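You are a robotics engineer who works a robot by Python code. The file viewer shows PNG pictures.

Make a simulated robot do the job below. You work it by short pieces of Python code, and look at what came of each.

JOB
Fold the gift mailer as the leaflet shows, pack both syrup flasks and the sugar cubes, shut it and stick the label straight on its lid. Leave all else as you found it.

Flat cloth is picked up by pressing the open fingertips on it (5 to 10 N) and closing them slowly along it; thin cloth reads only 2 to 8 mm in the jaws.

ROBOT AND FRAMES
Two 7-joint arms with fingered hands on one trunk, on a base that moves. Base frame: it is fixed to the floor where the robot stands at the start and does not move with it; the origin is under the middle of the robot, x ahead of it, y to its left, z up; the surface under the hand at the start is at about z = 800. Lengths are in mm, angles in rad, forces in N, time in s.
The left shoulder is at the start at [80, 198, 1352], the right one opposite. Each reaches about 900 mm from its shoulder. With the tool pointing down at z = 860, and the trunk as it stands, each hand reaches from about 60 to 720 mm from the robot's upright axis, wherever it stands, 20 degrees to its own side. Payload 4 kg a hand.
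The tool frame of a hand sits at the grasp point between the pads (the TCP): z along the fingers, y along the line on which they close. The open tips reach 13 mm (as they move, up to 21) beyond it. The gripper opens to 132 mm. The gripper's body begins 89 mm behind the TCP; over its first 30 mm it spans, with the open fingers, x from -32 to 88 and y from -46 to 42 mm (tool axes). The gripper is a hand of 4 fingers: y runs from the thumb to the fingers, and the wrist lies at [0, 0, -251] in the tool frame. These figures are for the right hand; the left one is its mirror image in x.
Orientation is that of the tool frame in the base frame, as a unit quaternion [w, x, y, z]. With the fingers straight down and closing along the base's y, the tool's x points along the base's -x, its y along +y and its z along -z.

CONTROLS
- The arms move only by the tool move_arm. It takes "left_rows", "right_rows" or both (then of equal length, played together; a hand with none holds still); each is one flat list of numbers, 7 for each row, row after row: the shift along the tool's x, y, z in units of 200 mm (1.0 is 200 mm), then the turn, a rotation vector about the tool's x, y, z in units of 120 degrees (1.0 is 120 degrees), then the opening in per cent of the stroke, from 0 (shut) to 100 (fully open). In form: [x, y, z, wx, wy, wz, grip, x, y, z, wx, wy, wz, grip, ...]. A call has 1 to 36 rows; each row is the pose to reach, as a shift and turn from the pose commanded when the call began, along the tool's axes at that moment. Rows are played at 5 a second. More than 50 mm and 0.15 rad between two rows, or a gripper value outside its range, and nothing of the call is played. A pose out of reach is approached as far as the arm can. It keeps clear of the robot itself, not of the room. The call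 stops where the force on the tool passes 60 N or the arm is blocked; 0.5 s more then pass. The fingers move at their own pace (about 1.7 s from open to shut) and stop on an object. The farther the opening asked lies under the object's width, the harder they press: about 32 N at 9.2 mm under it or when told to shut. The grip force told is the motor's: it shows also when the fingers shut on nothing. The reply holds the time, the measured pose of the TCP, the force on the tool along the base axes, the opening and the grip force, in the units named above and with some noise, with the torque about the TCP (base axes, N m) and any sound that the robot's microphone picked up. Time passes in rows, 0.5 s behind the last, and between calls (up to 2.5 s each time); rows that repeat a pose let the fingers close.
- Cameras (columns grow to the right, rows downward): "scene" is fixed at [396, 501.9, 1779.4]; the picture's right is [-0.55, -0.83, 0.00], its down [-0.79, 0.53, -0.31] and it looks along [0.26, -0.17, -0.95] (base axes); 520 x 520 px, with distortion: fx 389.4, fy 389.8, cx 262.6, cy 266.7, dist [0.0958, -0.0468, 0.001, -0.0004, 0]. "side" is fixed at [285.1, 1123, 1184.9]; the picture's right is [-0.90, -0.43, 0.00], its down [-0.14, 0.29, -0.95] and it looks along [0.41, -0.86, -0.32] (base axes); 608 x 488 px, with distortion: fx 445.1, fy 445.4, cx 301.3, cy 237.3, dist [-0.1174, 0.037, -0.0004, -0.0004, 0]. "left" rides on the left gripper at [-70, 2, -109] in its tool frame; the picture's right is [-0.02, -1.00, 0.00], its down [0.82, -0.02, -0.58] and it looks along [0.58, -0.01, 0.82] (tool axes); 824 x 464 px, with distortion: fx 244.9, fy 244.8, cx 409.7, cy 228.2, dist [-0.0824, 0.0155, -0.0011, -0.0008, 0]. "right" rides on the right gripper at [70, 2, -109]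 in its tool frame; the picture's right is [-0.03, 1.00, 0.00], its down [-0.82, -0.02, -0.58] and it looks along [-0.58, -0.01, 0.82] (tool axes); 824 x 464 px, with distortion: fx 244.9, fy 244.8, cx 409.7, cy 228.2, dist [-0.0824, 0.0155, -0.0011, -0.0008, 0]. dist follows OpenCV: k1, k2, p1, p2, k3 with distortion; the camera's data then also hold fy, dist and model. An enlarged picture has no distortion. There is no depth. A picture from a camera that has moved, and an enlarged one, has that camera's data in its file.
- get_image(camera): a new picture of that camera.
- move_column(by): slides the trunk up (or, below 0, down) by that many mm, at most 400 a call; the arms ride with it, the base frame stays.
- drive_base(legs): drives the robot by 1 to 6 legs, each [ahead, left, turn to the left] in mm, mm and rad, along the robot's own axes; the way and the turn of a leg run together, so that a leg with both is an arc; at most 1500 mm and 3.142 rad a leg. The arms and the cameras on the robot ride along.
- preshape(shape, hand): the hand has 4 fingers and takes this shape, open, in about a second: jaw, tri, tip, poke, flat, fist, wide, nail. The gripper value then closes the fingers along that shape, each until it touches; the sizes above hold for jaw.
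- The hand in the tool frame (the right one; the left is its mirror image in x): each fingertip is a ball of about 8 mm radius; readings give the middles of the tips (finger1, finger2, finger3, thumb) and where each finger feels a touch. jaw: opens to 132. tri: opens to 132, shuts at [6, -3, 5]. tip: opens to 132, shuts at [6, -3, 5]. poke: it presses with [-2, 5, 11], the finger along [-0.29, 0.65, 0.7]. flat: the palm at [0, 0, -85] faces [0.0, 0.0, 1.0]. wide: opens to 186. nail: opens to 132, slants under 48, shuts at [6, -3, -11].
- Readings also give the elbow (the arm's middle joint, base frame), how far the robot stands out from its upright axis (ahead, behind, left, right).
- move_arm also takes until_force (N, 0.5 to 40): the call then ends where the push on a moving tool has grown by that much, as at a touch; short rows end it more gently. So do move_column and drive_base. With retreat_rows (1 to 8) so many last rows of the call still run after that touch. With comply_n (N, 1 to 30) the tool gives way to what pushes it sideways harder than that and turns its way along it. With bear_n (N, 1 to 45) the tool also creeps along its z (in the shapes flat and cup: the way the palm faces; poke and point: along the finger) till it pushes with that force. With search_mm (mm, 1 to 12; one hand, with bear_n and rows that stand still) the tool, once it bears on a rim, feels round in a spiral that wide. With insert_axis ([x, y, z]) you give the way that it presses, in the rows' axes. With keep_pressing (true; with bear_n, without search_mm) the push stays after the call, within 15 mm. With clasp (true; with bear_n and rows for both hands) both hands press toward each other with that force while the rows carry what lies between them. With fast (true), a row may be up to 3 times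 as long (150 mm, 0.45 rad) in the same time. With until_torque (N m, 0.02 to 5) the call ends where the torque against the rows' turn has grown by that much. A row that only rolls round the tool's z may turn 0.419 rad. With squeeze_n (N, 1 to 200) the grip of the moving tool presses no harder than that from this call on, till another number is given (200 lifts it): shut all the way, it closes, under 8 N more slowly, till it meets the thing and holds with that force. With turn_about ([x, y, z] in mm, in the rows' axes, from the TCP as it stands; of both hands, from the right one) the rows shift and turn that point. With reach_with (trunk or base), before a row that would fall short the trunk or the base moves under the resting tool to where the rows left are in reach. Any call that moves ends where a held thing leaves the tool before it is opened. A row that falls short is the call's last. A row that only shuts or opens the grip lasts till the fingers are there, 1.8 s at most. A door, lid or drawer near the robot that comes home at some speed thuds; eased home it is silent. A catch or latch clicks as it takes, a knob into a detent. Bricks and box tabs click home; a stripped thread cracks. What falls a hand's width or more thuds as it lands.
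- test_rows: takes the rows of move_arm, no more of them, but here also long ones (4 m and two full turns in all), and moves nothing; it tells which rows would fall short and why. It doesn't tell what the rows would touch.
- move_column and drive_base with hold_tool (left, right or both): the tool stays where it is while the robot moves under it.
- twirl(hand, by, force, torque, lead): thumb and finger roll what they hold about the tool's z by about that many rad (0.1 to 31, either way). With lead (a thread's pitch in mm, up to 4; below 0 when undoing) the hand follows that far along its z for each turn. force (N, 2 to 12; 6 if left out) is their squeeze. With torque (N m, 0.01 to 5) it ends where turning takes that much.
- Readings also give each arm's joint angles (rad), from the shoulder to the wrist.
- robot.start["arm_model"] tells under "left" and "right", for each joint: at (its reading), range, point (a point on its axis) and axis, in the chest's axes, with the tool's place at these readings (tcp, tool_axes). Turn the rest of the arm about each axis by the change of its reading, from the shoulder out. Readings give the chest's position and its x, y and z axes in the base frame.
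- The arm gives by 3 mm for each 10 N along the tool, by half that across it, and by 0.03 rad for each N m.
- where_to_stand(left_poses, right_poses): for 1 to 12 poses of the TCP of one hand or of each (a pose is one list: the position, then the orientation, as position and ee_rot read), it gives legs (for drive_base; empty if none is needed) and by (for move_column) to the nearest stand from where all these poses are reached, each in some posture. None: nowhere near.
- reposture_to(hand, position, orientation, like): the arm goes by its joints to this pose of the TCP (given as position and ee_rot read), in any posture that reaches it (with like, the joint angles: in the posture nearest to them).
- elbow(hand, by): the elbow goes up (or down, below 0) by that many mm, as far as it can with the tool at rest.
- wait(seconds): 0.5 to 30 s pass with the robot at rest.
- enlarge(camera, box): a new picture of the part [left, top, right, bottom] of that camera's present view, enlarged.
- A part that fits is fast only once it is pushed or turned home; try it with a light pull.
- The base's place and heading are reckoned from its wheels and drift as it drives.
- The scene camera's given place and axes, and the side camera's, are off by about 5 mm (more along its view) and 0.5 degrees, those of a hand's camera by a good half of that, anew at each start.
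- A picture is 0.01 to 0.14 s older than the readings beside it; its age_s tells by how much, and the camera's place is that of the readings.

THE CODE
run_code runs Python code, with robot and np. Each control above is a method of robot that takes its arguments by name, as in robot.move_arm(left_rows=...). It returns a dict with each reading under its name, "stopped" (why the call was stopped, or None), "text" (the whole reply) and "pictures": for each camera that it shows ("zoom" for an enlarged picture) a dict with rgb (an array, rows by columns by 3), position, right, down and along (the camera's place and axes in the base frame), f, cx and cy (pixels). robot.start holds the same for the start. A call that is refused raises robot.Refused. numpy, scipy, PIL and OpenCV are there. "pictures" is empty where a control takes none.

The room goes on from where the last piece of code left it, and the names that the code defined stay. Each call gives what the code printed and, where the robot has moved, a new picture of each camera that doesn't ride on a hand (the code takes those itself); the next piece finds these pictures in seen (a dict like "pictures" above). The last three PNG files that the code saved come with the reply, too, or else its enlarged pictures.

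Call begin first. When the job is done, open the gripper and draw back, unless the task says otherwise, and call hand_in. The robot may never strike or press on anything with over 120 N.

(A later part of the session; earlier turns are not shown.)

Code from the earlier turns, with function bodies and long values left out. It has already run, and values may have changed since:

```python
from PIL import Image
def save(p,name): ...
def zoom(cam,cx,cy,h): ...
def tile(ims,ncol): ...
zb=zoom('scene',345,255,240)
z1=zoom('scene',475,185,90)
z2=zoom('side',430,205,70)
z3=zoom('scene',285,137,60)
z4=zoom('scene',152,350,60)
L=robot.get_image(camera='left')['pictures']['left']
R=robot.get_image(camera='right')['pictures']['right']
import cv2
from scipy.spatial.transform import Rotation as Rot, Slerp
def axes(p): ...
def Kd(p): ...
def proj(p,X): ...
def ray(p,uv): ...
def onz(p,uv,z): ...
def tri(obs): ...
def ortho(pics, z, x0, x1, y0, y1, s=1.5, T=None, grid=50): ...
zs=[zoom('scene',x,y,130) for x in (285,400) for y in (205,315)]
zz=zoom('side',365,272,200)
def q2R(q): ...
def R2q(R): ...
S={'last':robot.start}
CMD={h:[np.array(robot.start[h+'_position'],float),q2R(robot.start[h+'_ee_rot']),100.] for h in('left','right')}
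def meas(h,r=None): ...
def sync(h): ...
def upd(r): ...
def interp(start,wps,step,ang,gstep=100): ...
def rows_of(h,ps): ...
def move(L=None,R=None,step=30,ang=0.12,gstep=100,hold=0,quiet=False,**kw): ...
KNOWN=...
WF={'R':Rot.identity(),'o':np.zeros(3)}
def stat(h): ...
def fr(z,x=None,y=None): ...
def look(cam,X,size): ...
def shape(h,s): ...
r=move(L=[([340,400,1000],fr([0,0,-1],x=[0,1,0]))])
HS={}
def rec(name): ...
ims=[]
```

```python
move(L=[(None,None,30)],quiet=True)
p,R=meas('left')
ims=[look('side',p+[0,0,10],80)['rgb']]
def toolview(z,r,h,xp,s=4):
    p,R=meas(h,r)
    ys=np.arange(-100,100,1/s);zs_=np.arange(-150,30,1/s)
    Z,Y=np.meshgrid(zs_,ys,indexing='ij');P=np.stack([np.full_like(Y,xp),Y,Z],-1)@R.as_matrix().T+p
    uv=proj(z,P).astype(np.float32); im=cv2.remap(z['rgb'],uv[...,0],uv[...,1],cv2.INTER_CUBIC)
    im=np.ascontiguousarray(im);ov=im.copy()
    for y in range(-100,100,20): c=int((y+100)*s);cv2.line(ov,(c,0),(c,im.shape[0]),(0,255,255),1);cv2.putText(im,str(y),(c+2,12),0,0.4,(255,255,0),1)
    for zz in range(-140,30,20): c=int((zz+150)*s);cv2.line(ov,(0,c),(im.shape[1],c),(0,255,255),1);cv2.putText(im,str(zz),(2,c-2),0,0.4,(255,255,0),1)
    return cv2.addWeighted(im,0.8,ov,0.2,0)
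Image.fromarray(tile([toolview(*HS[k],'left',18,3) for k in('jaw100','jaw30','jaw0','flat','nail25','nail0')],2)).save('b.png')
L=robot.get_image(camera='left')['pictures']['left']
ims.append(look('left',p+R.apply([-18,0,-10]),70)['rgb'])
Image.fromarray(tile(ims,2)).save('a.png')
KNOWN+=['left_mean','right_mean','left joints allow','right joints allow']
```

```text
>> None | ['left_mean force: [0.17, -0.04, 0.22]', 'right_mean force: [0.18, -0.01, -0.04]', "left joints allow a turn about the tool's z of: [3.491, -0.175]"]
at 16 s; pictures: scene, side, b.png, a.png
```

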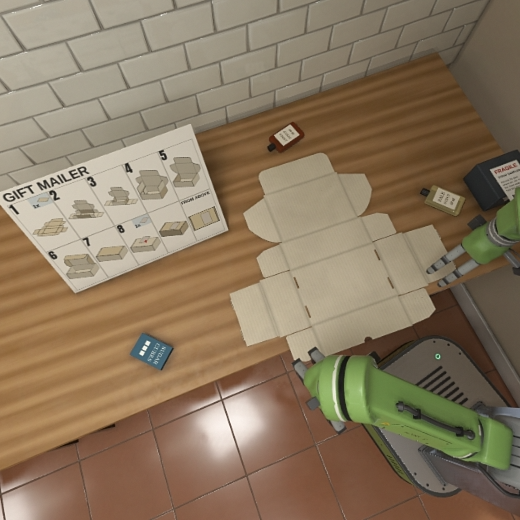

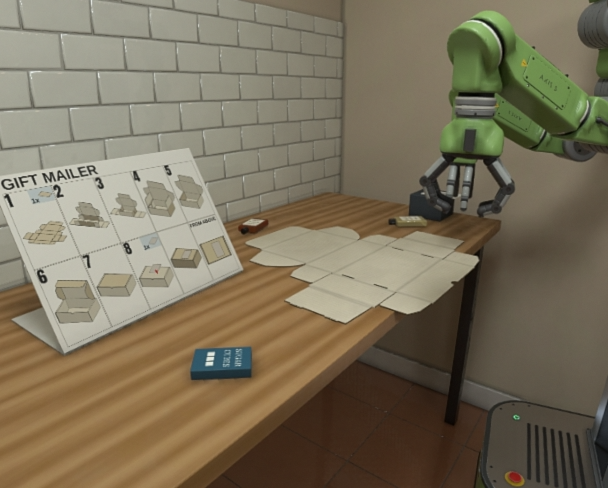

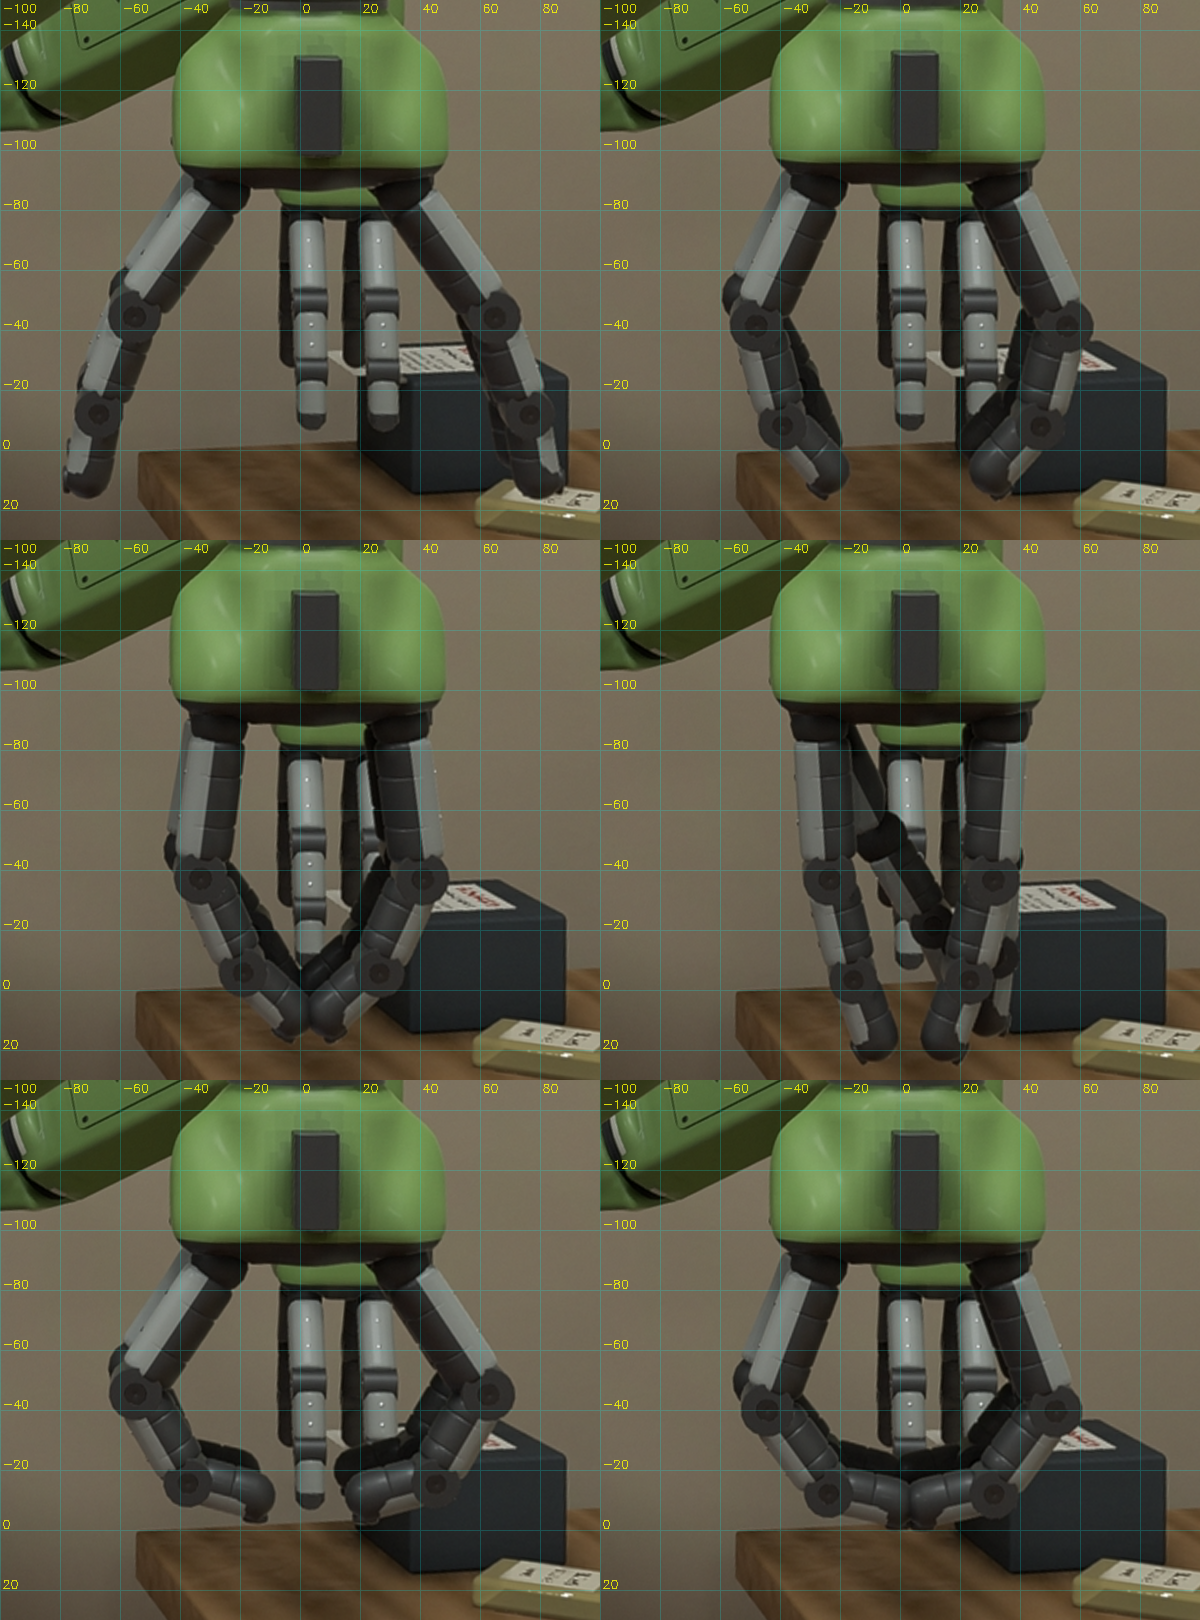

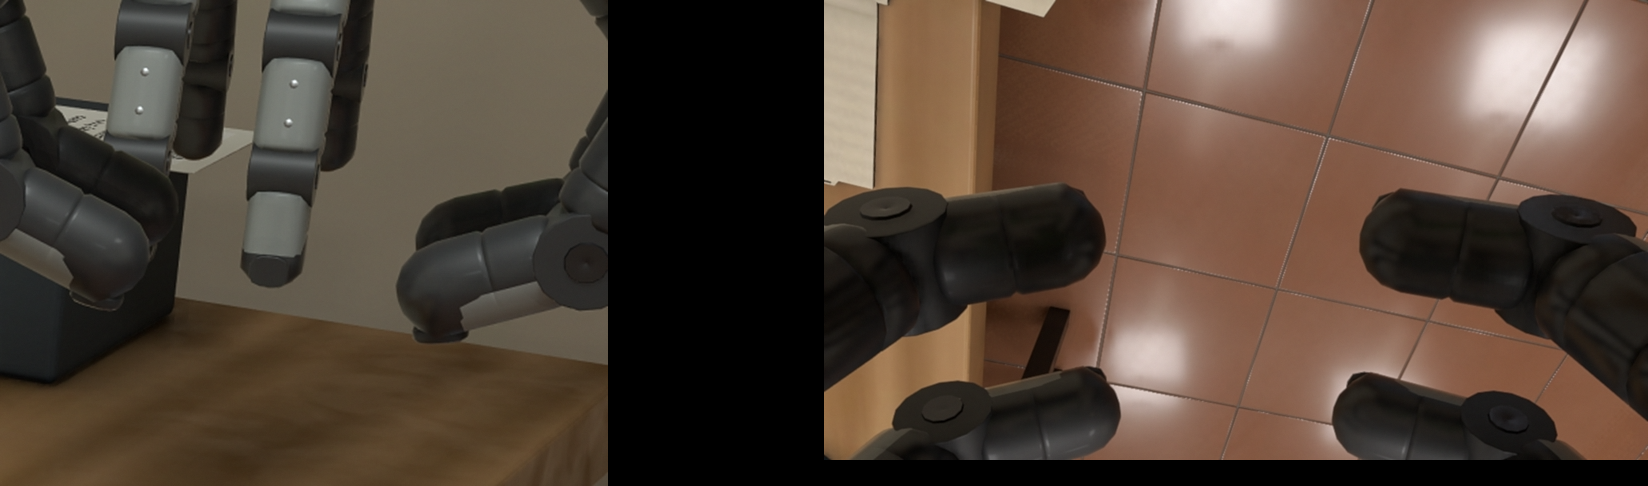

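```python
shape('left','jaw')
def TW(yaw,o): return (Rot.from_euler('z',yaw,degrees=True).as_matrix(),np.array([o[0],o[1],0.]))
zs=[zoom('scene',x,y,90) for x in (265,345,425) for y in (190,265,335)]
T0=TW(-14.15,(507.5,178))
im=ortho([seen['scene']]+zs,803,-175,175,-20,320,3,T=T0,grid=20); Image.fromarray(im).save('a.png')
im=ortho([seen['scene']]+zs,803,-175,175,-320,20,3,T=T0,grid=20); Image.fromarray(im).save('b.png')
im=ortho([seen['scene']]+zs,803,140,400,-200,200,3,T=T0,grid=20); Image.fromarray(im).save('c.png')
```

```text
at 17 s; pictures: scene, side, a.png, b.png, c.png
```

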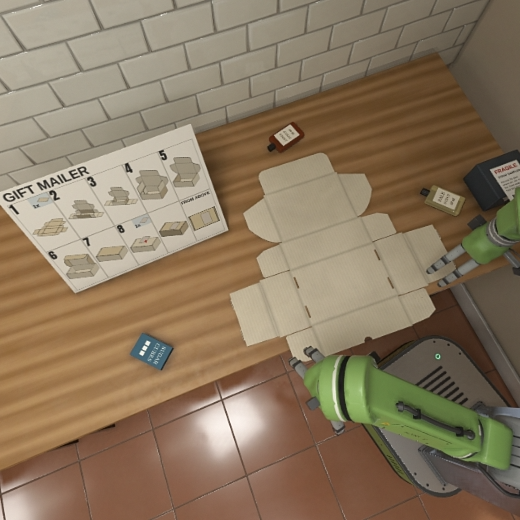

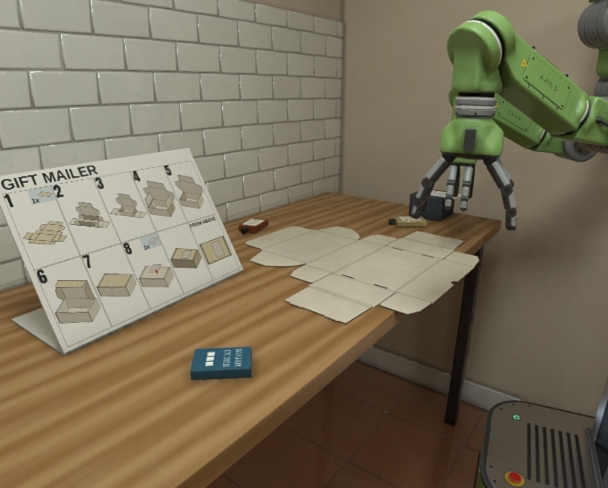

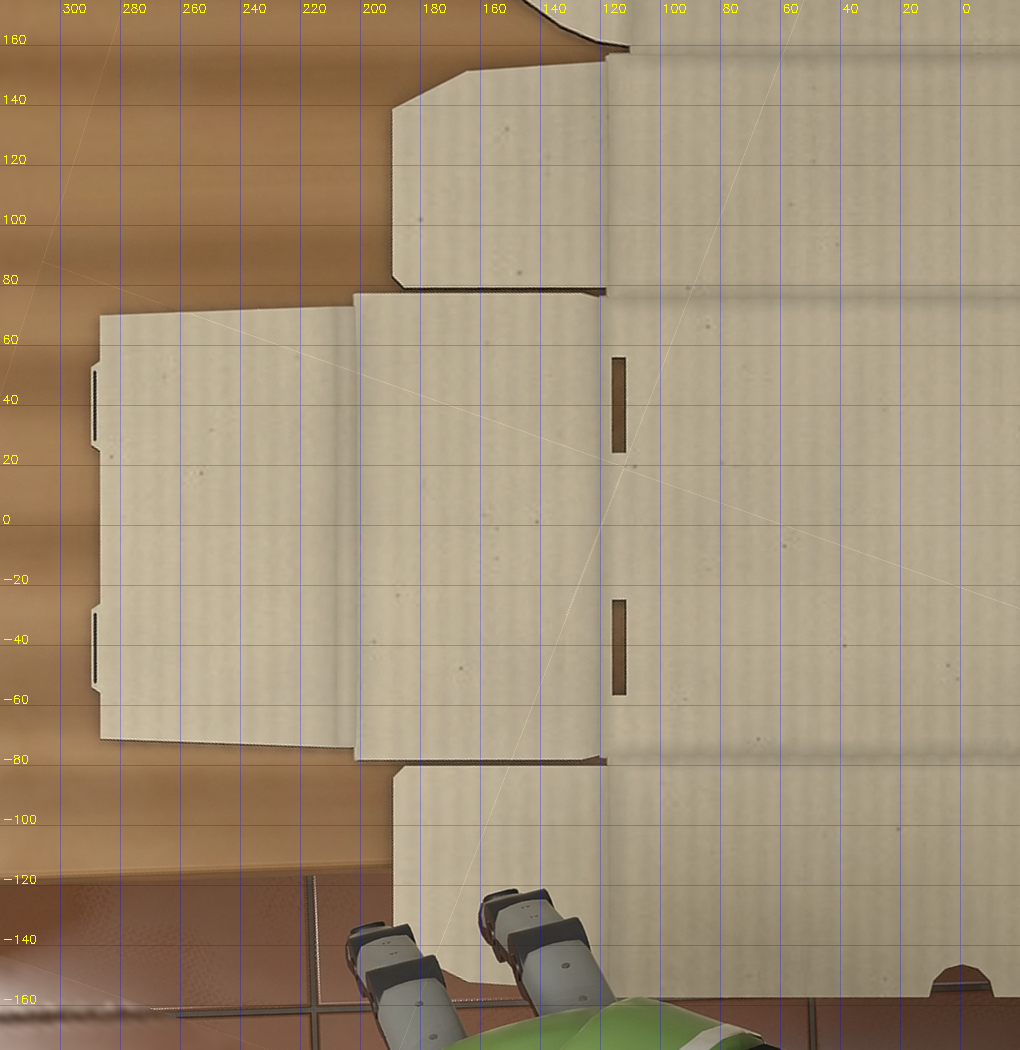

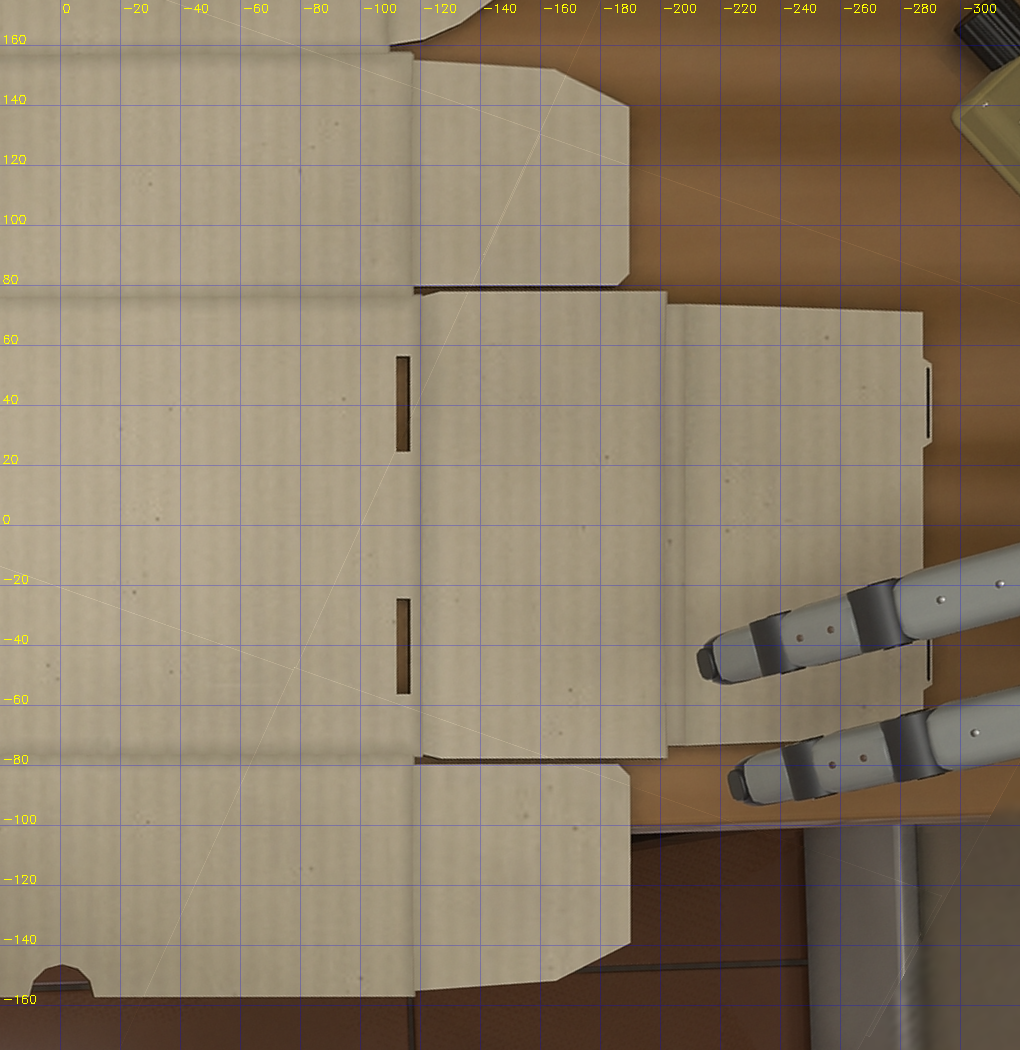

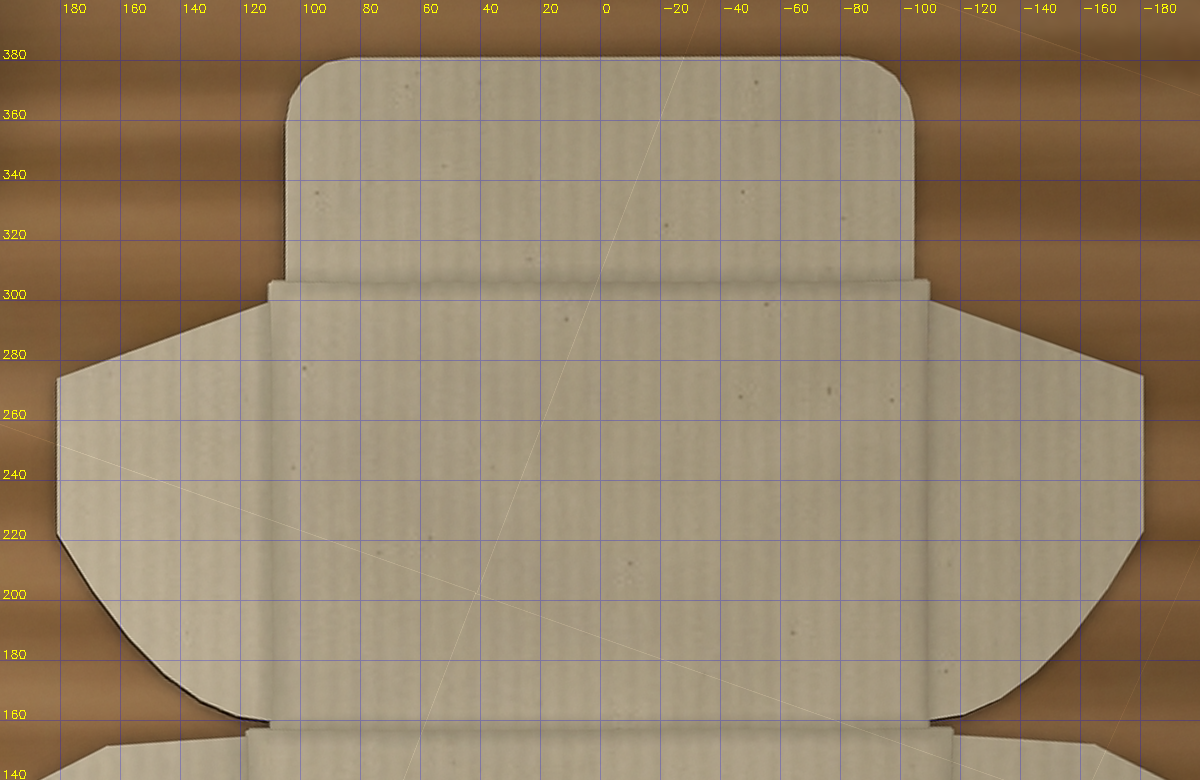

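```python
move(L=[([360,300,980],fr([0,0,-1],x=[-1,0,0]))],R=[([360,-200,980],fr([0,0,-1],x=[-1,0,0]))])
r=upd(robot.drive_base(legs=[[72,290,0],[0,0,-0.249]])); print(r['text'])
sync('left');sync('right')
```

```text
>> None | ["left hand out of reach, approached as far as the arm can: row 4 (row 4: the arm would meet the robot's body; short by 4.0 mm and 0.052 rad)"]
L p [344.2 373.9 995.7] err [-15.8  73.9  15.7] aerr 1.184 F [ 1.1  0.1 -0.9] w 132.1 gf 0.0 q [ 0.59 -0.73  1.45  1.29  1.16 -2.71  0.95]
R p [ 367.2 -148.7  964. ] err [  7.2  51.3 -16. ] aerr 0.000 F [ 0.3 -0.1 -0.5] w 132.1 gf 0.1 q [-0.17 -0.7   1.17  1.54  1.97  2.72  0.57]
time_s: 22.2
left_position: [497.2, 560.4, 996.6]
left_ee_rot: [-0.001, 0.659, 0.753, -0.002]
left_contact_force: [0.1, -0.2, -0.4]
left_torque: [-0.02, 0.03, -0.01]
left_width: 132.1
left_grip_force: 0.0
left_shape: jaw
left_fingertips: [[-18.3, 73.7, 5.0], [17.6, 74.4, 5.6], [18.1, -73.4, 5.3], [-19.4, -74.0, 4.7]]
left_joint angles: [0.592, -0.733, 1.454, 1.292, 1.157, -2.709, 0.951]
left_elbow: [224.9, 463.9, 1149.9]
right_position: [389.7, 45.6, 965.0]
right_ee_rot: [-0.001, 0.127, 0.992, 0.001]
right_contact_force: [0.9, 0.1, -0.4]
right_torque: [0.0, -0.01, -0.01]
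right_width: 132.1
right_grip_force: 0.1
right_shape: jaw
right_fingertips: [[16.9, 73.6, 4.9], [-18.2, 74.5, 4.4], [-17.8, -74.3, 5.5], [18.5, -73.7, 5.2]]
right_joint angles: [-0.166, -0.696, 1.171, 1.545, 1.974, 2.721, 0.571]
right_elbow: [98.2, 72.2, 1114.9]
trunk travel left (down, up): [-787.0, 53.0]
robot x, y, heading: [69.4, 285.4, -0.259]
stands out: [430.0, 275.0, 436.0, 275.0]
chest position: [71.4, 284.0, 1378.3]
chest axes: [[0.9676, -0.2525, -0.0009], [0.2525, 0.9676, -0.0009], [0.0011, 0.0006, 1.0]]
at 22 s; pictures: scene, side
```

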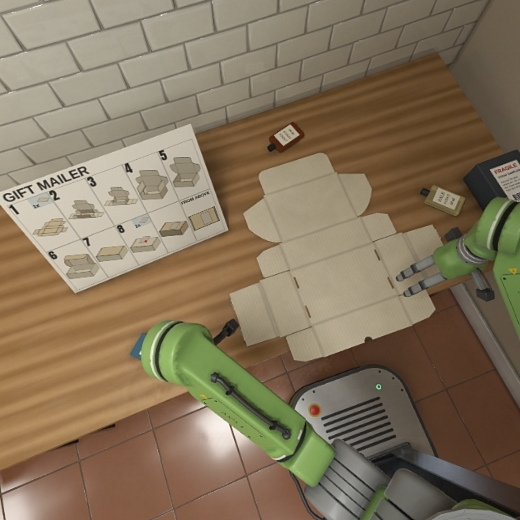

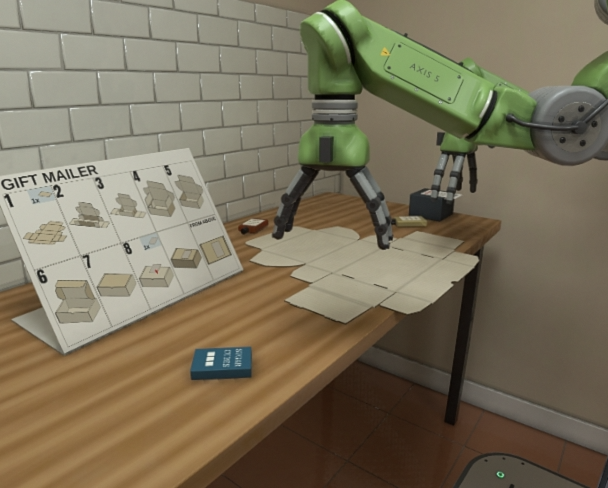

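```python
class Short(Exception): pass
def toW(p): return WF['R'].apply(p)+WF['o']
def fromW(p): return WF['R'].inv().apply(np.array(p,float)-WF['o'])
def cur(h):
    return fromW(CMD[h][0]),WF['R'].inv()*CMD[h][1],CMD[h][2]
def mcur(h):
    p,R=meas(h); return fromW(p),WF['R'].inv()*R
def conv(wps):
    return [(None if w[0] is None else toW(np.array(w[0],float)),None if(len(w)<2 or w[1] is None) else WF['R']*w[1],None if len(w)<3 else w[2]) for w in wps]
def plan(L,R,step,ang,gstep,hold):
    ps={}
    if L is not None: ps['left']=interp(CMD['left'],conv(L),step,ang,gstep)
    if R is not None: ps['right']=interp(CMD['right'],conv(R),step,ang,gstep)
    n=max(len(v) for v in ps.values())+hold
    for h in ps: ps[h]=ps[h]+[ps[h][-1]]*(n-len(ps[h]))
    return ps,n
def move(L=None,R=None,step=30,ang=0.12,gstep=100,hold=0,quiet=False,soft=False,**kw):
    ps,n=plan(L,R,step,ang,gstep,hold)
    for i in range(0,n,36):
        a={h+'_rows':rows_of(h,ps[h][i:i+36]) for h in ps}
        r=upd(robot.move_arm(**a,**kw))
        extra=[l for l in r['text'].split('\n') if not any(l.startswith(k) for k in KNOWN)]
        short='out of reach' in r['text']
        for h in ps:
            e=ps[h][i:i+36][-1]; CMD[h]=[e[0].copy(),e[1],e[2]]
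            if r['stopped'] or short or any(k in kw for k in('bear_n','comply_n')): sync(h)
        if extra or r['stopped']: print('  >>',r['stopped'],'|',extra)
        if short or (r['stopped'] and not any(k in kw for k in('until_force','until_torque'))):
            for h in ps: stat(h)
            if not soft: raise Short('move ended early')
        if r['stopped'] or short: break
    if not quiet:
        for h in ps: stat(h)
    return r
def test(L=None,R=None):
    ps,n=plan(L,R,1e4,2.5,100,0)
    r=robot.test_rows(**{h+'_rows':rows_of(h,ps[h]) for h in ps}); print('TEST',r['text']); return r
WF['R']=Rot.from_euler('z',-14.15,degrees=True); WF['o']=np.array([507.5,178,800.])
AM=robot.start['arm_model']
def fk(h,q):
    m=AM[h]; R=Rot.identity(); t=np.zeros(3); pts=[]
    for i in range(7):
        a=np.array(m['axis'][i]);a/=np.linalg.norm(a); c=np.array(m['point'][i])
        pts.append(R.apply(c)+t)
        Ri=Rot.from_rotvec(a*(q[i]-m['at'][i])); t=R.apply(c-Ri.apply(c))+t; R=R*Ri
    return R.apply(m['tcp'])+t,R*Rot.from_matrix(np.array(m['tool_axes']).T),np.array(pts)
def chest(r=None):
    r=r or S['last']; return np.array(r['chest position']),Rot.from_matrix(np.array(r['chest axes']).T)
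for h in('left','right'):
    p,R,pts=fk(h,S['last'][h+'_joint angles']); c,Rc=chest(); print(Rc.apply(p)+c,meas(h)[0],((Rc*R).inv()*meas(h)[1]).magnitude()); print(fromW(Rc.apply(pts)+c))
stat('left');stat('right')
def tilt(a,yaw=0,roll=0):
    # fingers down, tilted by a deg toward heading yaw; roll about tool z. roll 0: tool x = back toward robot
    return Rot.from_euler('z',yaw,degrees=True)*Rot.from_euler('y',-a,degrees=True)*fr([0,0,-1],x=[-1,0,0])*Rot.from_euler('z',roll,degrees=True)
print(tilt(30).as_matrix())
test(L=[([0,150,170],tilt(25,-10,0))],R=[([0,-150,170],tilt(25,10,180))])
```

```text
[495.41 559.01 997.86] [497.2 560.4 996.6] 0.002566233911157623
[[-368.66  192.5   678.46]
 [-368.64  192.41  578.36]
 [-462.37  130.45  453.52]
 [-347.33  206.47  351.2 ]
 [-260.77  263.54  360.44]
 [-104.38  367.01  449.16]
 [-104.46  366.85  379.16]]
[387.82  46.23 965.57] [389.7  45.6 965. ] 0.004004421411414049
[[-371.94 -202.58  678.6 ]
 [-371.91 -202.57  578.5 ]
 [-478.19 -219.57  449.69]
 [-370.67 -202.52  316.76]
 [-268.44 -186.23  326.72]
 [ -83.89 -156.88  416.87]
 [ -83.78 -156.92  346.87]]
L p [-103.47  368.28  196.6 ] err [0. 0. 0.] aerr 0.000 F [ 0.15 -0.17 -0.4 ] w 132.1 gf 0.0 q [ 0.59 -0.73  1.45  1.29  1.16 -2.71  0.95]
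R p [ -81.86 -157.18  165.  ] err [0. 0. 0.] aerr 0.000 F [ 0.85  0.32 -0.4 ] w 132.1 gf 0.1 q [-0.17 -0.7   1.17  1.54  1.97  2.72  0.57]
[[-0.87  0.    0.5 ]
 [ 0.    1.    0.  ]
 [-0.5   0.   -0.87]]
TEST right hand would fall short: row 2 (row 2: joint 7 at its end (1 is at the shoulder); short by 19.0 mm and 0.698 rad; another posture of the arm reaches the last pose; with reach_with the robot looks for a place from which the rows are in reach)
left fingertips at the last pose, as now bent (base frame): [[591.0, 382.0, 972.0], [562.0, 397.0, 957.0], [501.0, 261.0, 957.0], [531.0, 247.0, 973.0]]
right fingertips at the last pose, as now bent (base frame): [[483.0, -42.0, 972.0], [451.0, -39.0, 957.0], [461.0, 108.0, 957.0], [494.0, 106.0, 972.0]]
at 22 s; pictures: scene, side
```

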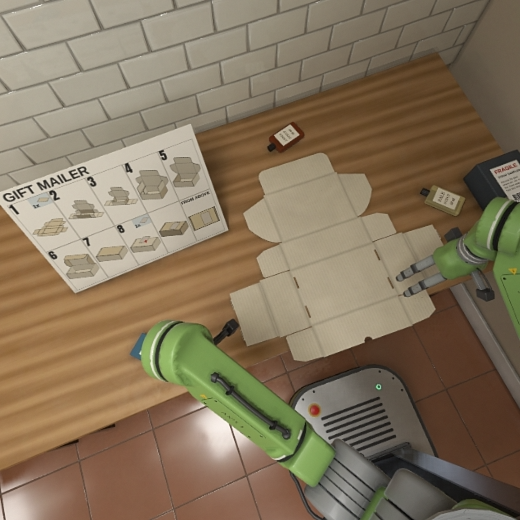

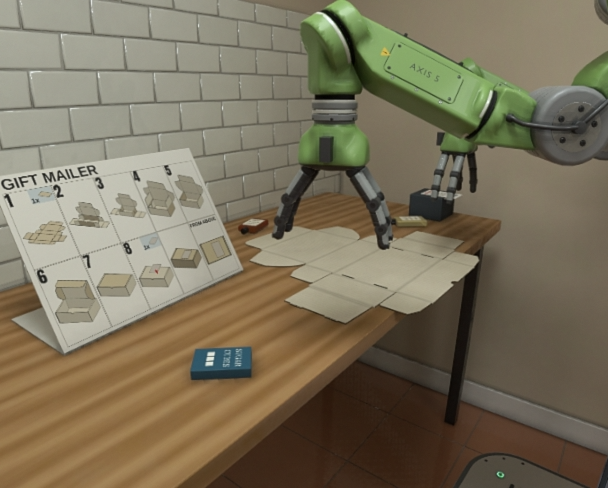

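```python
TH=2.6
def mir(P): return [(u,-v) for u,v in P]
def mu(P): return [(-u,v) for u,v in P]
ear=[(79.5,118),(79.5,185.5),(83.5,189.5),(139,189.5),(151.7,165),(155,118)]
wing=[(159.5,110),(161.3,121),(166.5,133),(175.5,145),(188,157.5),(203,169),(222.5,181),(274.5,181),(299.5,110)]
inner=[(73.5,208.2),(71,287),(55,287),(53,290),(27,290),(25,287),(-25,287),(-27,290),(-53,290),(-55,287),(-71,287),(-73.5,208.2)]
outer=[(76.5,120.3),(77.7,126),(77.7,202.2),(-77.7,202.2),(-77.7,126),(-76.5,120.3)]
spine=[(73.5,202.2),(73.5,208.2),(-73.5,208.2),(-73.5,202.2)]
# name:(parent,hinge point,outward dir,poly)
PAN={'base':(None,None,None,[(76.5,120.3),(76.5,-120.3),(-76.5,-120.3),(-76.5,120.3)]),
'F':('base',(-76.5,0),(-1,0),[(-76.5,118),(-157.3,118),(-157.3,11),(-150,8),(-146.6,0),(-150,-8),(-157.3,-11),(-157.3,-118),(-76.5,-118)]),
'B':('base',(76.5,0),(1,0),[(76.5,118),(157.3,118),(157.3,-118),(76.5,-118)]),
'eFL':('F',(0,118),(0,1),mu(ear)),'eFR':('F',(0,-118),(0,-1),mir(mu(ear))),
'eBL':('B',(0,118),(0,1),ear),'eBR':('B',(0,-118),(0,-1),mir(ear)),
'oL':('base',(0,120.3),(0,1),outer),'sL':('oL',(0,202.2),(0,1),spine),'iL':('sL',(0,208.2),(0,1),inner),
'oR':('base',(0,-120.3),(0,-1),mir(outer)),'sR':('oR',(0,-202.2),(0,-1),mir(spine)),'iR':('sR',(0,-208.2),(0,-1),mir(inner)),
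'lid':('B',(157.3,0),(1,0),[(157.3,110),(306.5,110),(306.5,-110),(157.3,-110)]),
'wL':('lid',(0,110),(0,1),wing),'wR':('lid',(0,-110),(0,-1),mir(wing)),
'T':('lid',(306.5,0),(1,0),[(306.5,105),(359,105),(367,103.4),(374.5,99),(379.5,91.5),(381.3,83),(381.3,-83),(379.5,-91.5),(374.5,-99),(367,-103.4),(359,-105),(306.5,-105)])}
SLOTS=[[(a*24,b*111.5),(a*56,b*111.5),(a*56,b*116.3),(a*24,b*116.3)] for a in(1,-1) for b in(1,-1)]
ANG={k:0. for k in PAN if k!='base'}; ANG.update(x=0.,y=0.,yaw=0.,z=0.,pitch=0.,roll=0.)
def ptf(name,A):
    par,hp,od,_=PAN[name]
    if par is None: return Rot.from_euler('zyx',[0,A['pitch'],A['roll']],degrees=True) if False else Rot.from_euler('z',A['yaw'],degrees=True)*Rot.from_euler('xy',[A['roll'],A['pitch']],degrees=True),np.array([A['x'],A['y'],A['z']])
    R,t=ptf(par,A); c=np.array([hp[0],hp[1],TH/2]); ax=np.cross([od[0],od[1],0],[0,0,1.])
    Ri=Rot.from_rotvec(ax*np.radians(A[name])); return R*Ri,R.apply(c-Ri.apply(c))+t
def ppt(name,P,A=None,**kw):
    A=dict(A or ANG,**kw); R,t=ptf(name,A); return R.apply(np.array(P,float))+t
def ppoly(name,A,z=TH/2): return ppt(name,[(u,v,z) for u,v in PAN[name][3]],A)
def dens(P,d=4,closed=True):
    out=[];n=len(P)
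    for i in range(n if closed else n-1):
        a,b=np.array(P[i],float),np.array(P[(i+1)%n],float);k=max(1,int(np.linalg.norm(b-a)/d))
        out+=[a+(b-a)*t/k for t in range(k)]
    return np.array(out)
def overlay(p,A=None,sc=1,names=None,z=TH/2,d=3):
    A=A or ANG; im=cv2.resize(p['rgb'],None,fx=sc,fy=sc,interpolation=cv2.INTER_CUBIC)
    pl=[ppoly(n,A,z) for n in (names or PAN)]+[ppt('base',[(u,v,TH) for u,v in s],A) for s in SLOTS]
    for P in pl:
        uv=proj(p,toW(dens(P,d)))
        for u,v in uv:
            if np.isfinite(u) and 0<=u<p['rgb'].shape[1]-1 and 0<=v<p['rgb'].shape[0]-1: im[int(round((v+.5)*sc-.5)),int(round((u+.5)*sc-.5))]=(255,0,0)
    return im
def cam(h): return robot.get_image(camera=h)['pictures'][h]
def sv(im,name): Image.fromarray(im).save(name)
move(L=[([30,160,170],tilt(20,-10,0))],R=[([-30,-110,170],tilt(0,0,0))])
L=cam('left');R=cam('right')
sv(tile([overlay(L,sc=1.5),overlay(R,sc=1.5)],1),'a.png')
```

```text
>> stopped in row 2 (left hand): the arm was blocked (arm near the robot's body); the commanded pose is now the measured one | ['stops so far: 1', "stopped in row 2 (left hand): the arm was blocked (arm near the robot's body); the commanded pose is now the measured one"]
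L p [-99.94 359.99 195.3 ] err [0. 0. 0.] aerr 0.000 F [-0.03  0.51  0.6 ] w 132.1 gf 0.1 q [ 0.57 -0.74  1.47  1.28  1.14 -2.67  0.98]
R p [ -77.51 -151.13  164.  ] err [0. 0. 0.] aerr 0.000 F [0.58 0.15 1.  ] w 132.1 gf 0.1 q [-0.18 -0.67  1.17  1.52  1.97  2.73  0.58]
Traceback (most recent call last):
  File "code10", line 47, in <module>
    move(L=[([30,160,170],tilt(20,-10,0))],R=[([-30,-110,170],tilt(0,0,0))])
    ~~~~^^^^^^^^^^^^^^^^^^^^^^^^^^^^^^^^^^^^^^^^^^^^^^^^^^^^^^^^^^^^^^^^^^^^
  File "code9", line 31, in move
    if not soft: raise Short('move ended early')
                 ^^^^^^^^^^^^^^^^^^^^^^^^^^^^^^^
Short: move ended early
at 23 s; pictures: scene, side
```

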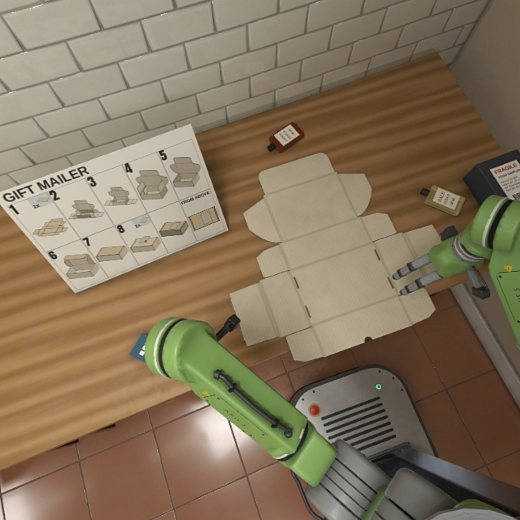

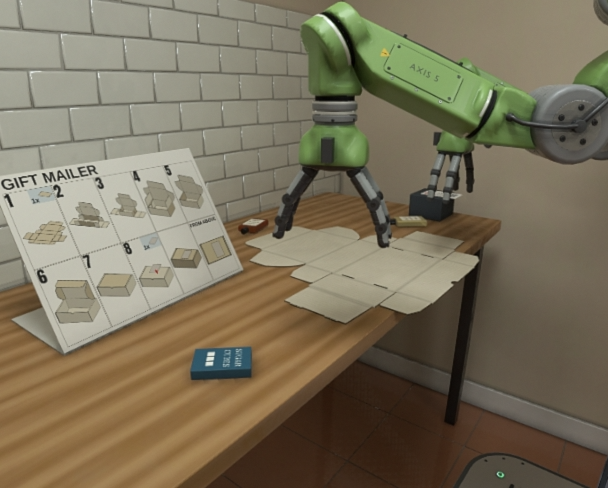

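```python
test(L=[([-20,400,170],None),([40,300,170],None)])
move(L=[([-20,400,170],None),([40,300,170],None)])
def drive(legs,**kw):
    r=upd(robot.drive_base(legs=legs,**kw)); sync('left');sync('right')
    b=r['robot x, y, heading']; print('base',fromW([b[0],b[1],0])[:2],np.degrees(b[2])+14.15,r['stopped'],[l for l in r['text'].split('\n') if not any(l.startswith(k) for k in KNOWN)]); return r
drive([[-70,0,0.012]])
stat('left');stat('right')
test(L=[([0,200,160],tilt(0,0,60)),([20,140,160],tilt(15,0,0))],R=[([-30,-110,170],tilt(0,0,0))])
```

```text
TEST every row is in reach
left fingertips at the last pose, as now bent (base frame): [[697.0, 453.0, 965.0], [692.0, 489.0, 964.0], [546.0, 464.0, 964.0], [552.0, 428.0, 965.0]]
  >> None | ['stops so far: 1']
L p [ 41.26 301.85 169.  ] err [ 1.26  1.85 -1.  ] aerr 0.000 F [-1.26  1.33  0.4 ] w 132.1 gf 0.0 q [ 0.28 -0.24  1.25  0.89  0.95 -2.44  1.09]
base [-517.85   -5.56] 0.05523823978174924 None ['stops so far: 1']
L p [-36.75 306.1  171.8 ] err [0. 0. 0.] aerr 0.000 F [ 0.48  0.12 -0.4 ] w 132.1 gf 0.2 q [ 0.28 -0.24  1.26  0.89  0.95 -2.44  1.09]
R p [-150.76 -146.5   165.9 ] err [0. 0. 0.] aerr 0.000 F [ 0.9  -0.29  1.3 ] w 132.1 gf 0.1 q [-0.18 -0.67  1.17  1.53  1.97  2.73  0.58]
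TEST every row is in reach
left fingertips at the last pose, as now bent (base frame): [[600.0, 376.0, 958.0], [567.0, 386.0, 948.0], [530.0, 241.0, 948.0], [565.0, 232.0, 958.0]]
right fingertips at the last pose, as now bent (base frame): [[455.0, 154.0, 963.0], [490.0, 146.0, 963.0], [454.0, 2.0, 963.0], [419.0, 11.0, 963.0]]
at 27 s; pictures: scene, side
```

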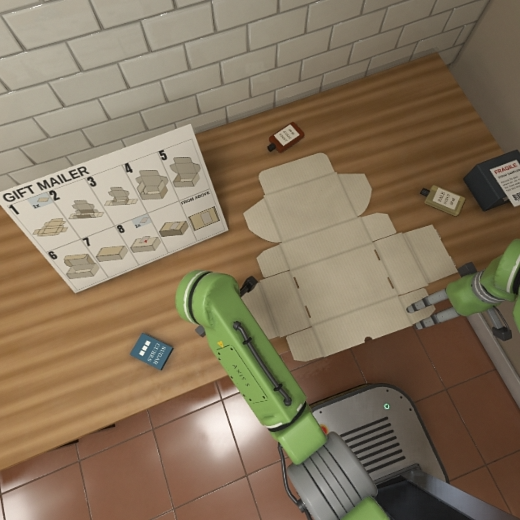

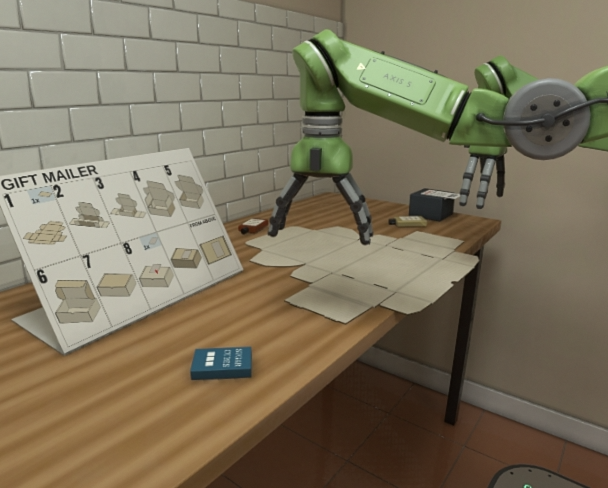

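```python
KNOWN+=['stops so far']
move(L=[([0,200,160],tilt(0,0,60)),([20,140,160],tilt(15,0,0))],R=[([-30,-110,170],tilt(0,0,0))],hold=2)
L=cam('left');R=cam('right')
sv(tile([overlay(L,sc=1.5),overlay(R,sc=1.5)],1),'a.png')
```

```text
L p [ 23.56 139.7  158.8 ] err [ 3.56 -0.3  -1.2 ] aerr 0.005 F [-0.58 -0.15  0.4 ] w 132.1 gf 0.0 q [-0.14 -0.37  1.36  0.85  0.59 -1.92  2.33]
R p [ -25.98 -108.85  167.5 ] err [ 4.02  1.15 -2.5 ] aerr 0.004 F [-0.51  0.8  -0.2 ] w 132.1 gf 0.1 q [-0.21 -0.12  0.96  1.16  2.02  2.67  0.67]
at 31 s; pictures: scene, side, a.png
```

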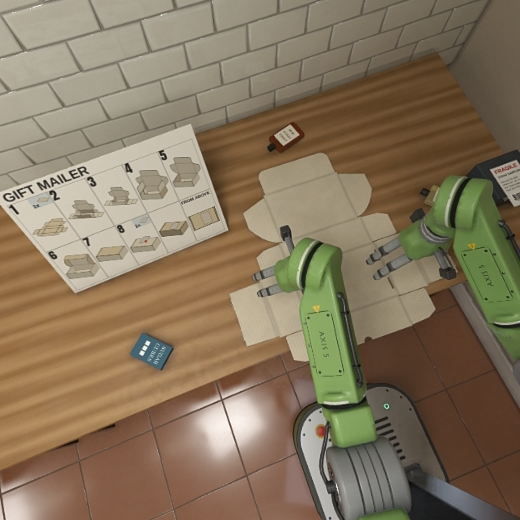

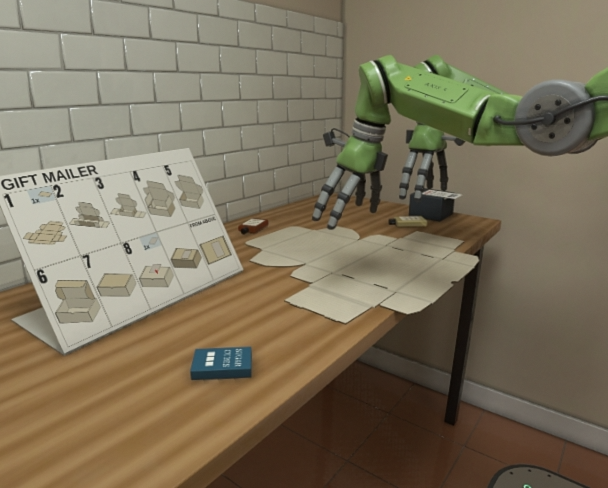

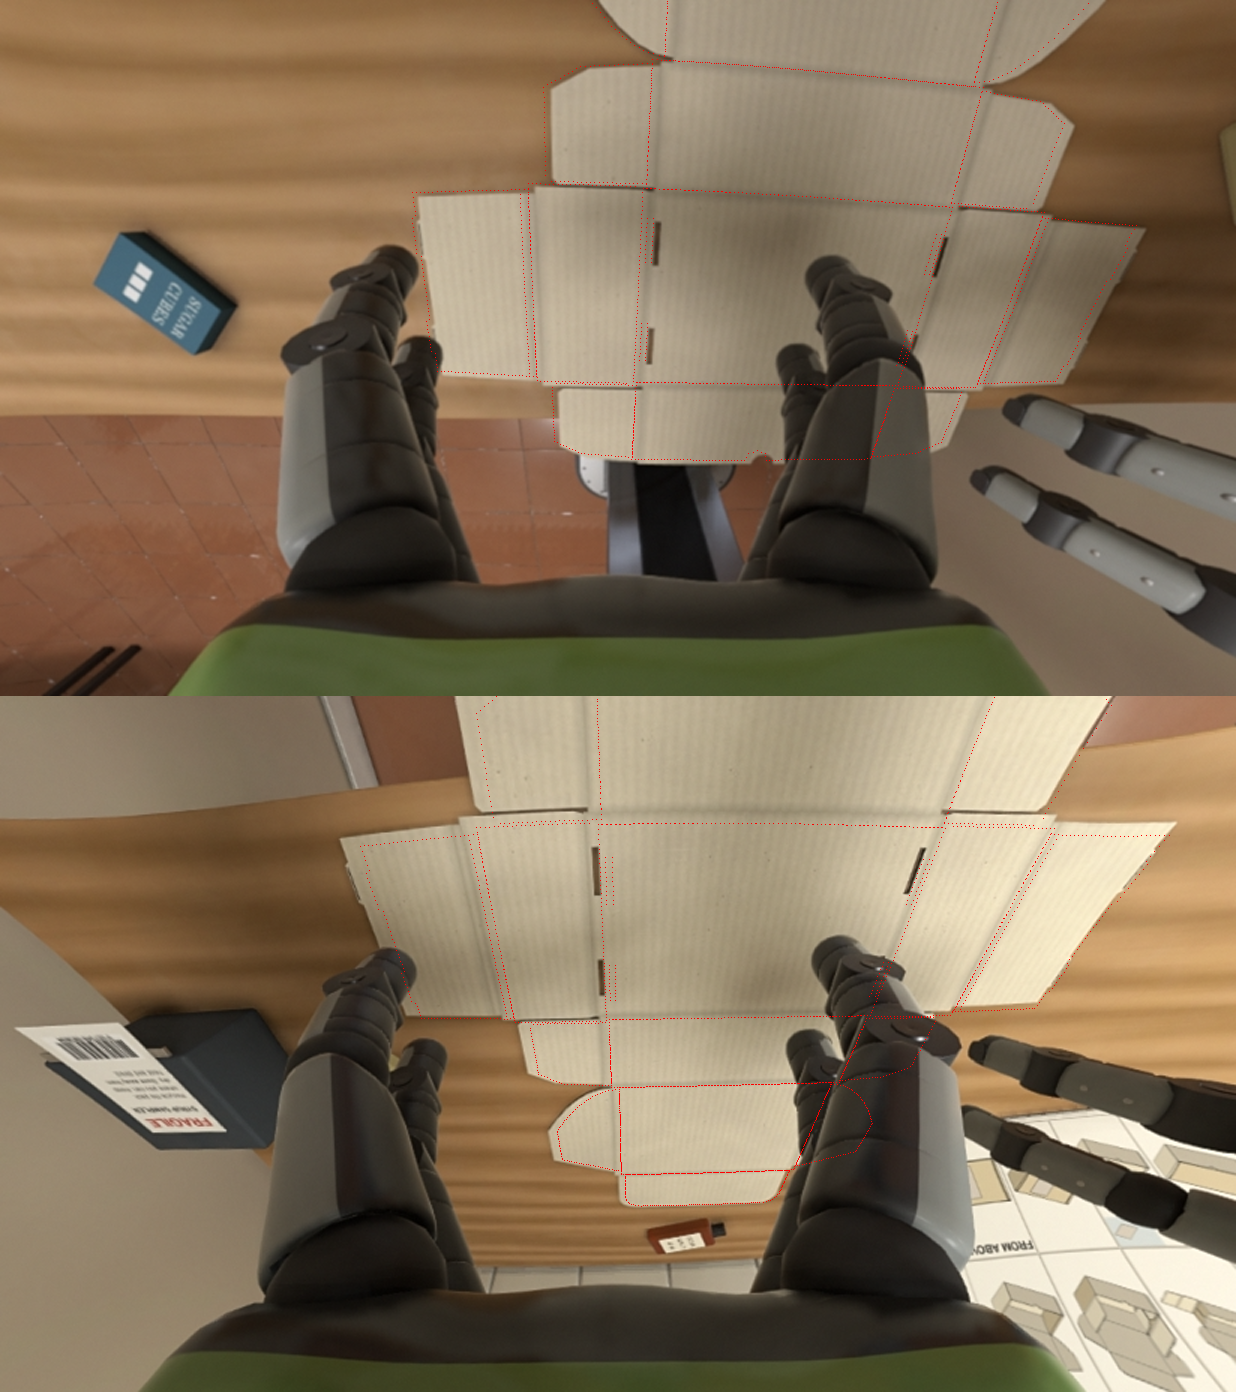

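```python
VIEWS=[]
def grab(hs=('left','right')):
    for h in hs:
        p=cam(h); VIEWS.append((h,p))
VIEWS+= [('left',L),('right',R)]
move(L=[([0,200,130],tilt(0,0,90))],R=[([0,-180,130],tilt(0,0,90))],hold=3); grab()
move(L=[([-20,140,120],tilt(10,-60,110))],R=[([20,-160,120],tilt(15,40,-60))],hold=3); grab()
move(L=[([-60,200,150],tilt(0,0,170))],R=[([40,-120,150],tilt(20,0,-140))],hold=3,soft=True); grab()
sv(tile([overlay(p) for h,p in VIEWS[2:]],2),'a.png')
```

```text
L p [  4.28 201.05 127.4 ] err [ 4.28  1.05 -2.6 ] aerr 0.005 F [-1.11 -1.31  0.  ] w 132.1 gf 0.1 q [ 0.01 -0.14  1.16  0.77  0.8  -2.23  0.78]
R p [   4.36 -178.86  127.3 ] err [ 4.36  1.14 -2.7 ] aerr 0.009 F [-0.61 -0.46  0.6 ] w 132.1 gf 0.0 q [-0.04  0.16  0.41  1.41  2.05  2.64  2.09]
  >> None | ['right hand out of reach, approached as far as the arm can: row 9 (row 9: joint 7 at its end (1 is at the shoulder); short by 1.0 mm and 0.087 rad)']
L p [-11.64 156.19 120.9 ] err [0. 0. 0.] aerr 0.000 F [ 0.44 -0.51  0.1 ] w 132.1 gf 0.0 q [-0.03 -0.26  1.06  1.04  0.87 -2.18 -0.23]
R p [   9.22 -172.79  124.3 ] err [0. 0. 0.] aerr 0.000 F [ 0.07 -0.7   0.4 ] w 132.1 gf 0.0 q [0.01 0.33 0.12 1.55 2.13 2.69 3.02]
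Traceback (most recent call last):
  File "code13", line 8, in <module>
    move(L=[([-20,140,120],tilt(10,-60,110))],R=[([20,-160,120],tilt(15,40,-60))],hold=3); grab()
    ~~~~^^^^^^^^^^^^^^^^^^^^^^^^^^^^^^^^^^^^^^^^^^^^^^^^^^^^^^^^^^^^^^^^^^^^^^^^^^^^^^^^^
  File "code9", line 31, in move
    if not soft: raise Short('move ended early')
                 ^^^^^^^^^^^^^^^^^^^^^^^^^^^^^^^
Short: move ended early
at 37 s; pictures: scene, side
```

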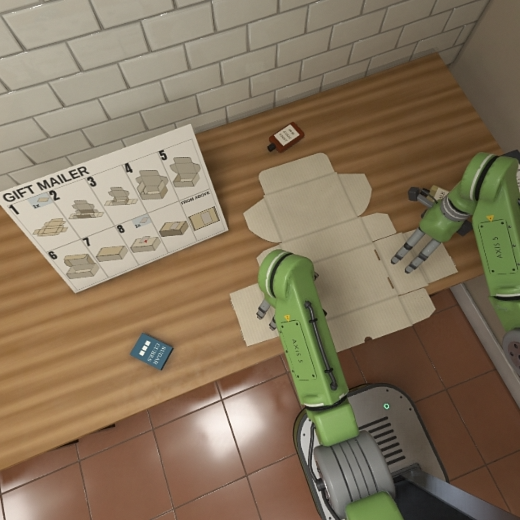

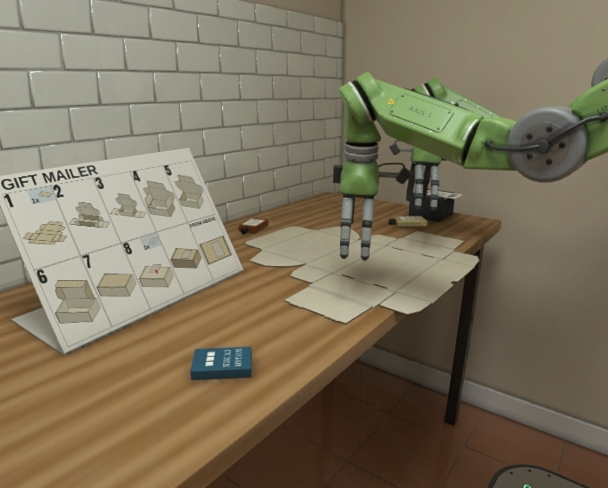

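```python
def test(L=None,R=None,step=30,ang=0.12,verbose=True):
    ps,n=plan(L,R,step,ang,1000,0)
    idx=sorted(set(np.linspace(0,n-1,min(n,36)).round().astype(int)))
    r=robot.test_rows(**{h+'_rows':rows_of(h,[ps[h][i] for i in idx]) for h in ps})
    t=[l for l in r['text'].split('\n') if 'fingertips at' not in l]
    ok='every row is in reach' in r['text']
    if verbose or not ok: print('TEST',len(idx),'rows:',t)
    return ok
_move=move
def move(L=None,R=None,check=True,**kw):
    if check and not test(L,R,kw.get('step',30),kw.get('ang',0.12),False): raise Short('test failed')
    return _move(L=L,R=R,**kw)
grab()
move(L=[([-60,200,150],tilt(0,0,170))],R=[([0,-160,140],tilt(0,0,60)),([0,-140,130],tilt(10,30,-60))],hold=3); grab()
move(L=[([-20,200,150],tilt(0,0,90)),([-20,150,120],tilt(10,0,20))],R=[([40,-120,150],tilt(15,0,-160))],hold=3); grab()
sv(tile([overlay(p) for h,p in VIEWS[2:]],2),'a.png')
```

```text
TEST 35 rows: ['right hand would fall short: row 27, 28, 29, 30, 31, 32, 33, 34, 35 (row 27: joint 6, 7 at its end (1 is at the shoulder); short by 1.0 mm and 3.054 rad; another posture of the arm reaches the last pose; with reach_with the robot looks for a place from which the rows are in reach)']
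Traceback (most recent call last):
  File "code14", line 15, in <module>
    move(L=[([-60,200,150],tilt(0,0,170))],R=[([0,-160,140],tilt(0,0,60)),([0,-140,130],tilt(10,30,-60))],hold=3); grab()
    ~~~~^^^^^^^^^^^^^^^^^^^^^^^^^^^^^^^^^^^^^^^^^^^^^^^^^^^^^^^^^^^^^^^^^^^^^^^^^^^^^^^^^^^^^^^^^^^^^^^^^^^^^^^^^
  File "code14", line 12, in move
    if check and not test(L,R,kw.get('step',30),kw.get('ang',0.12),False): raise Short('test failed')
                                                                           ^^^^^^^^^^^^^^^^^^^^^^^^^^
Short: test failed
at 37 s; pictures: scene, side
```

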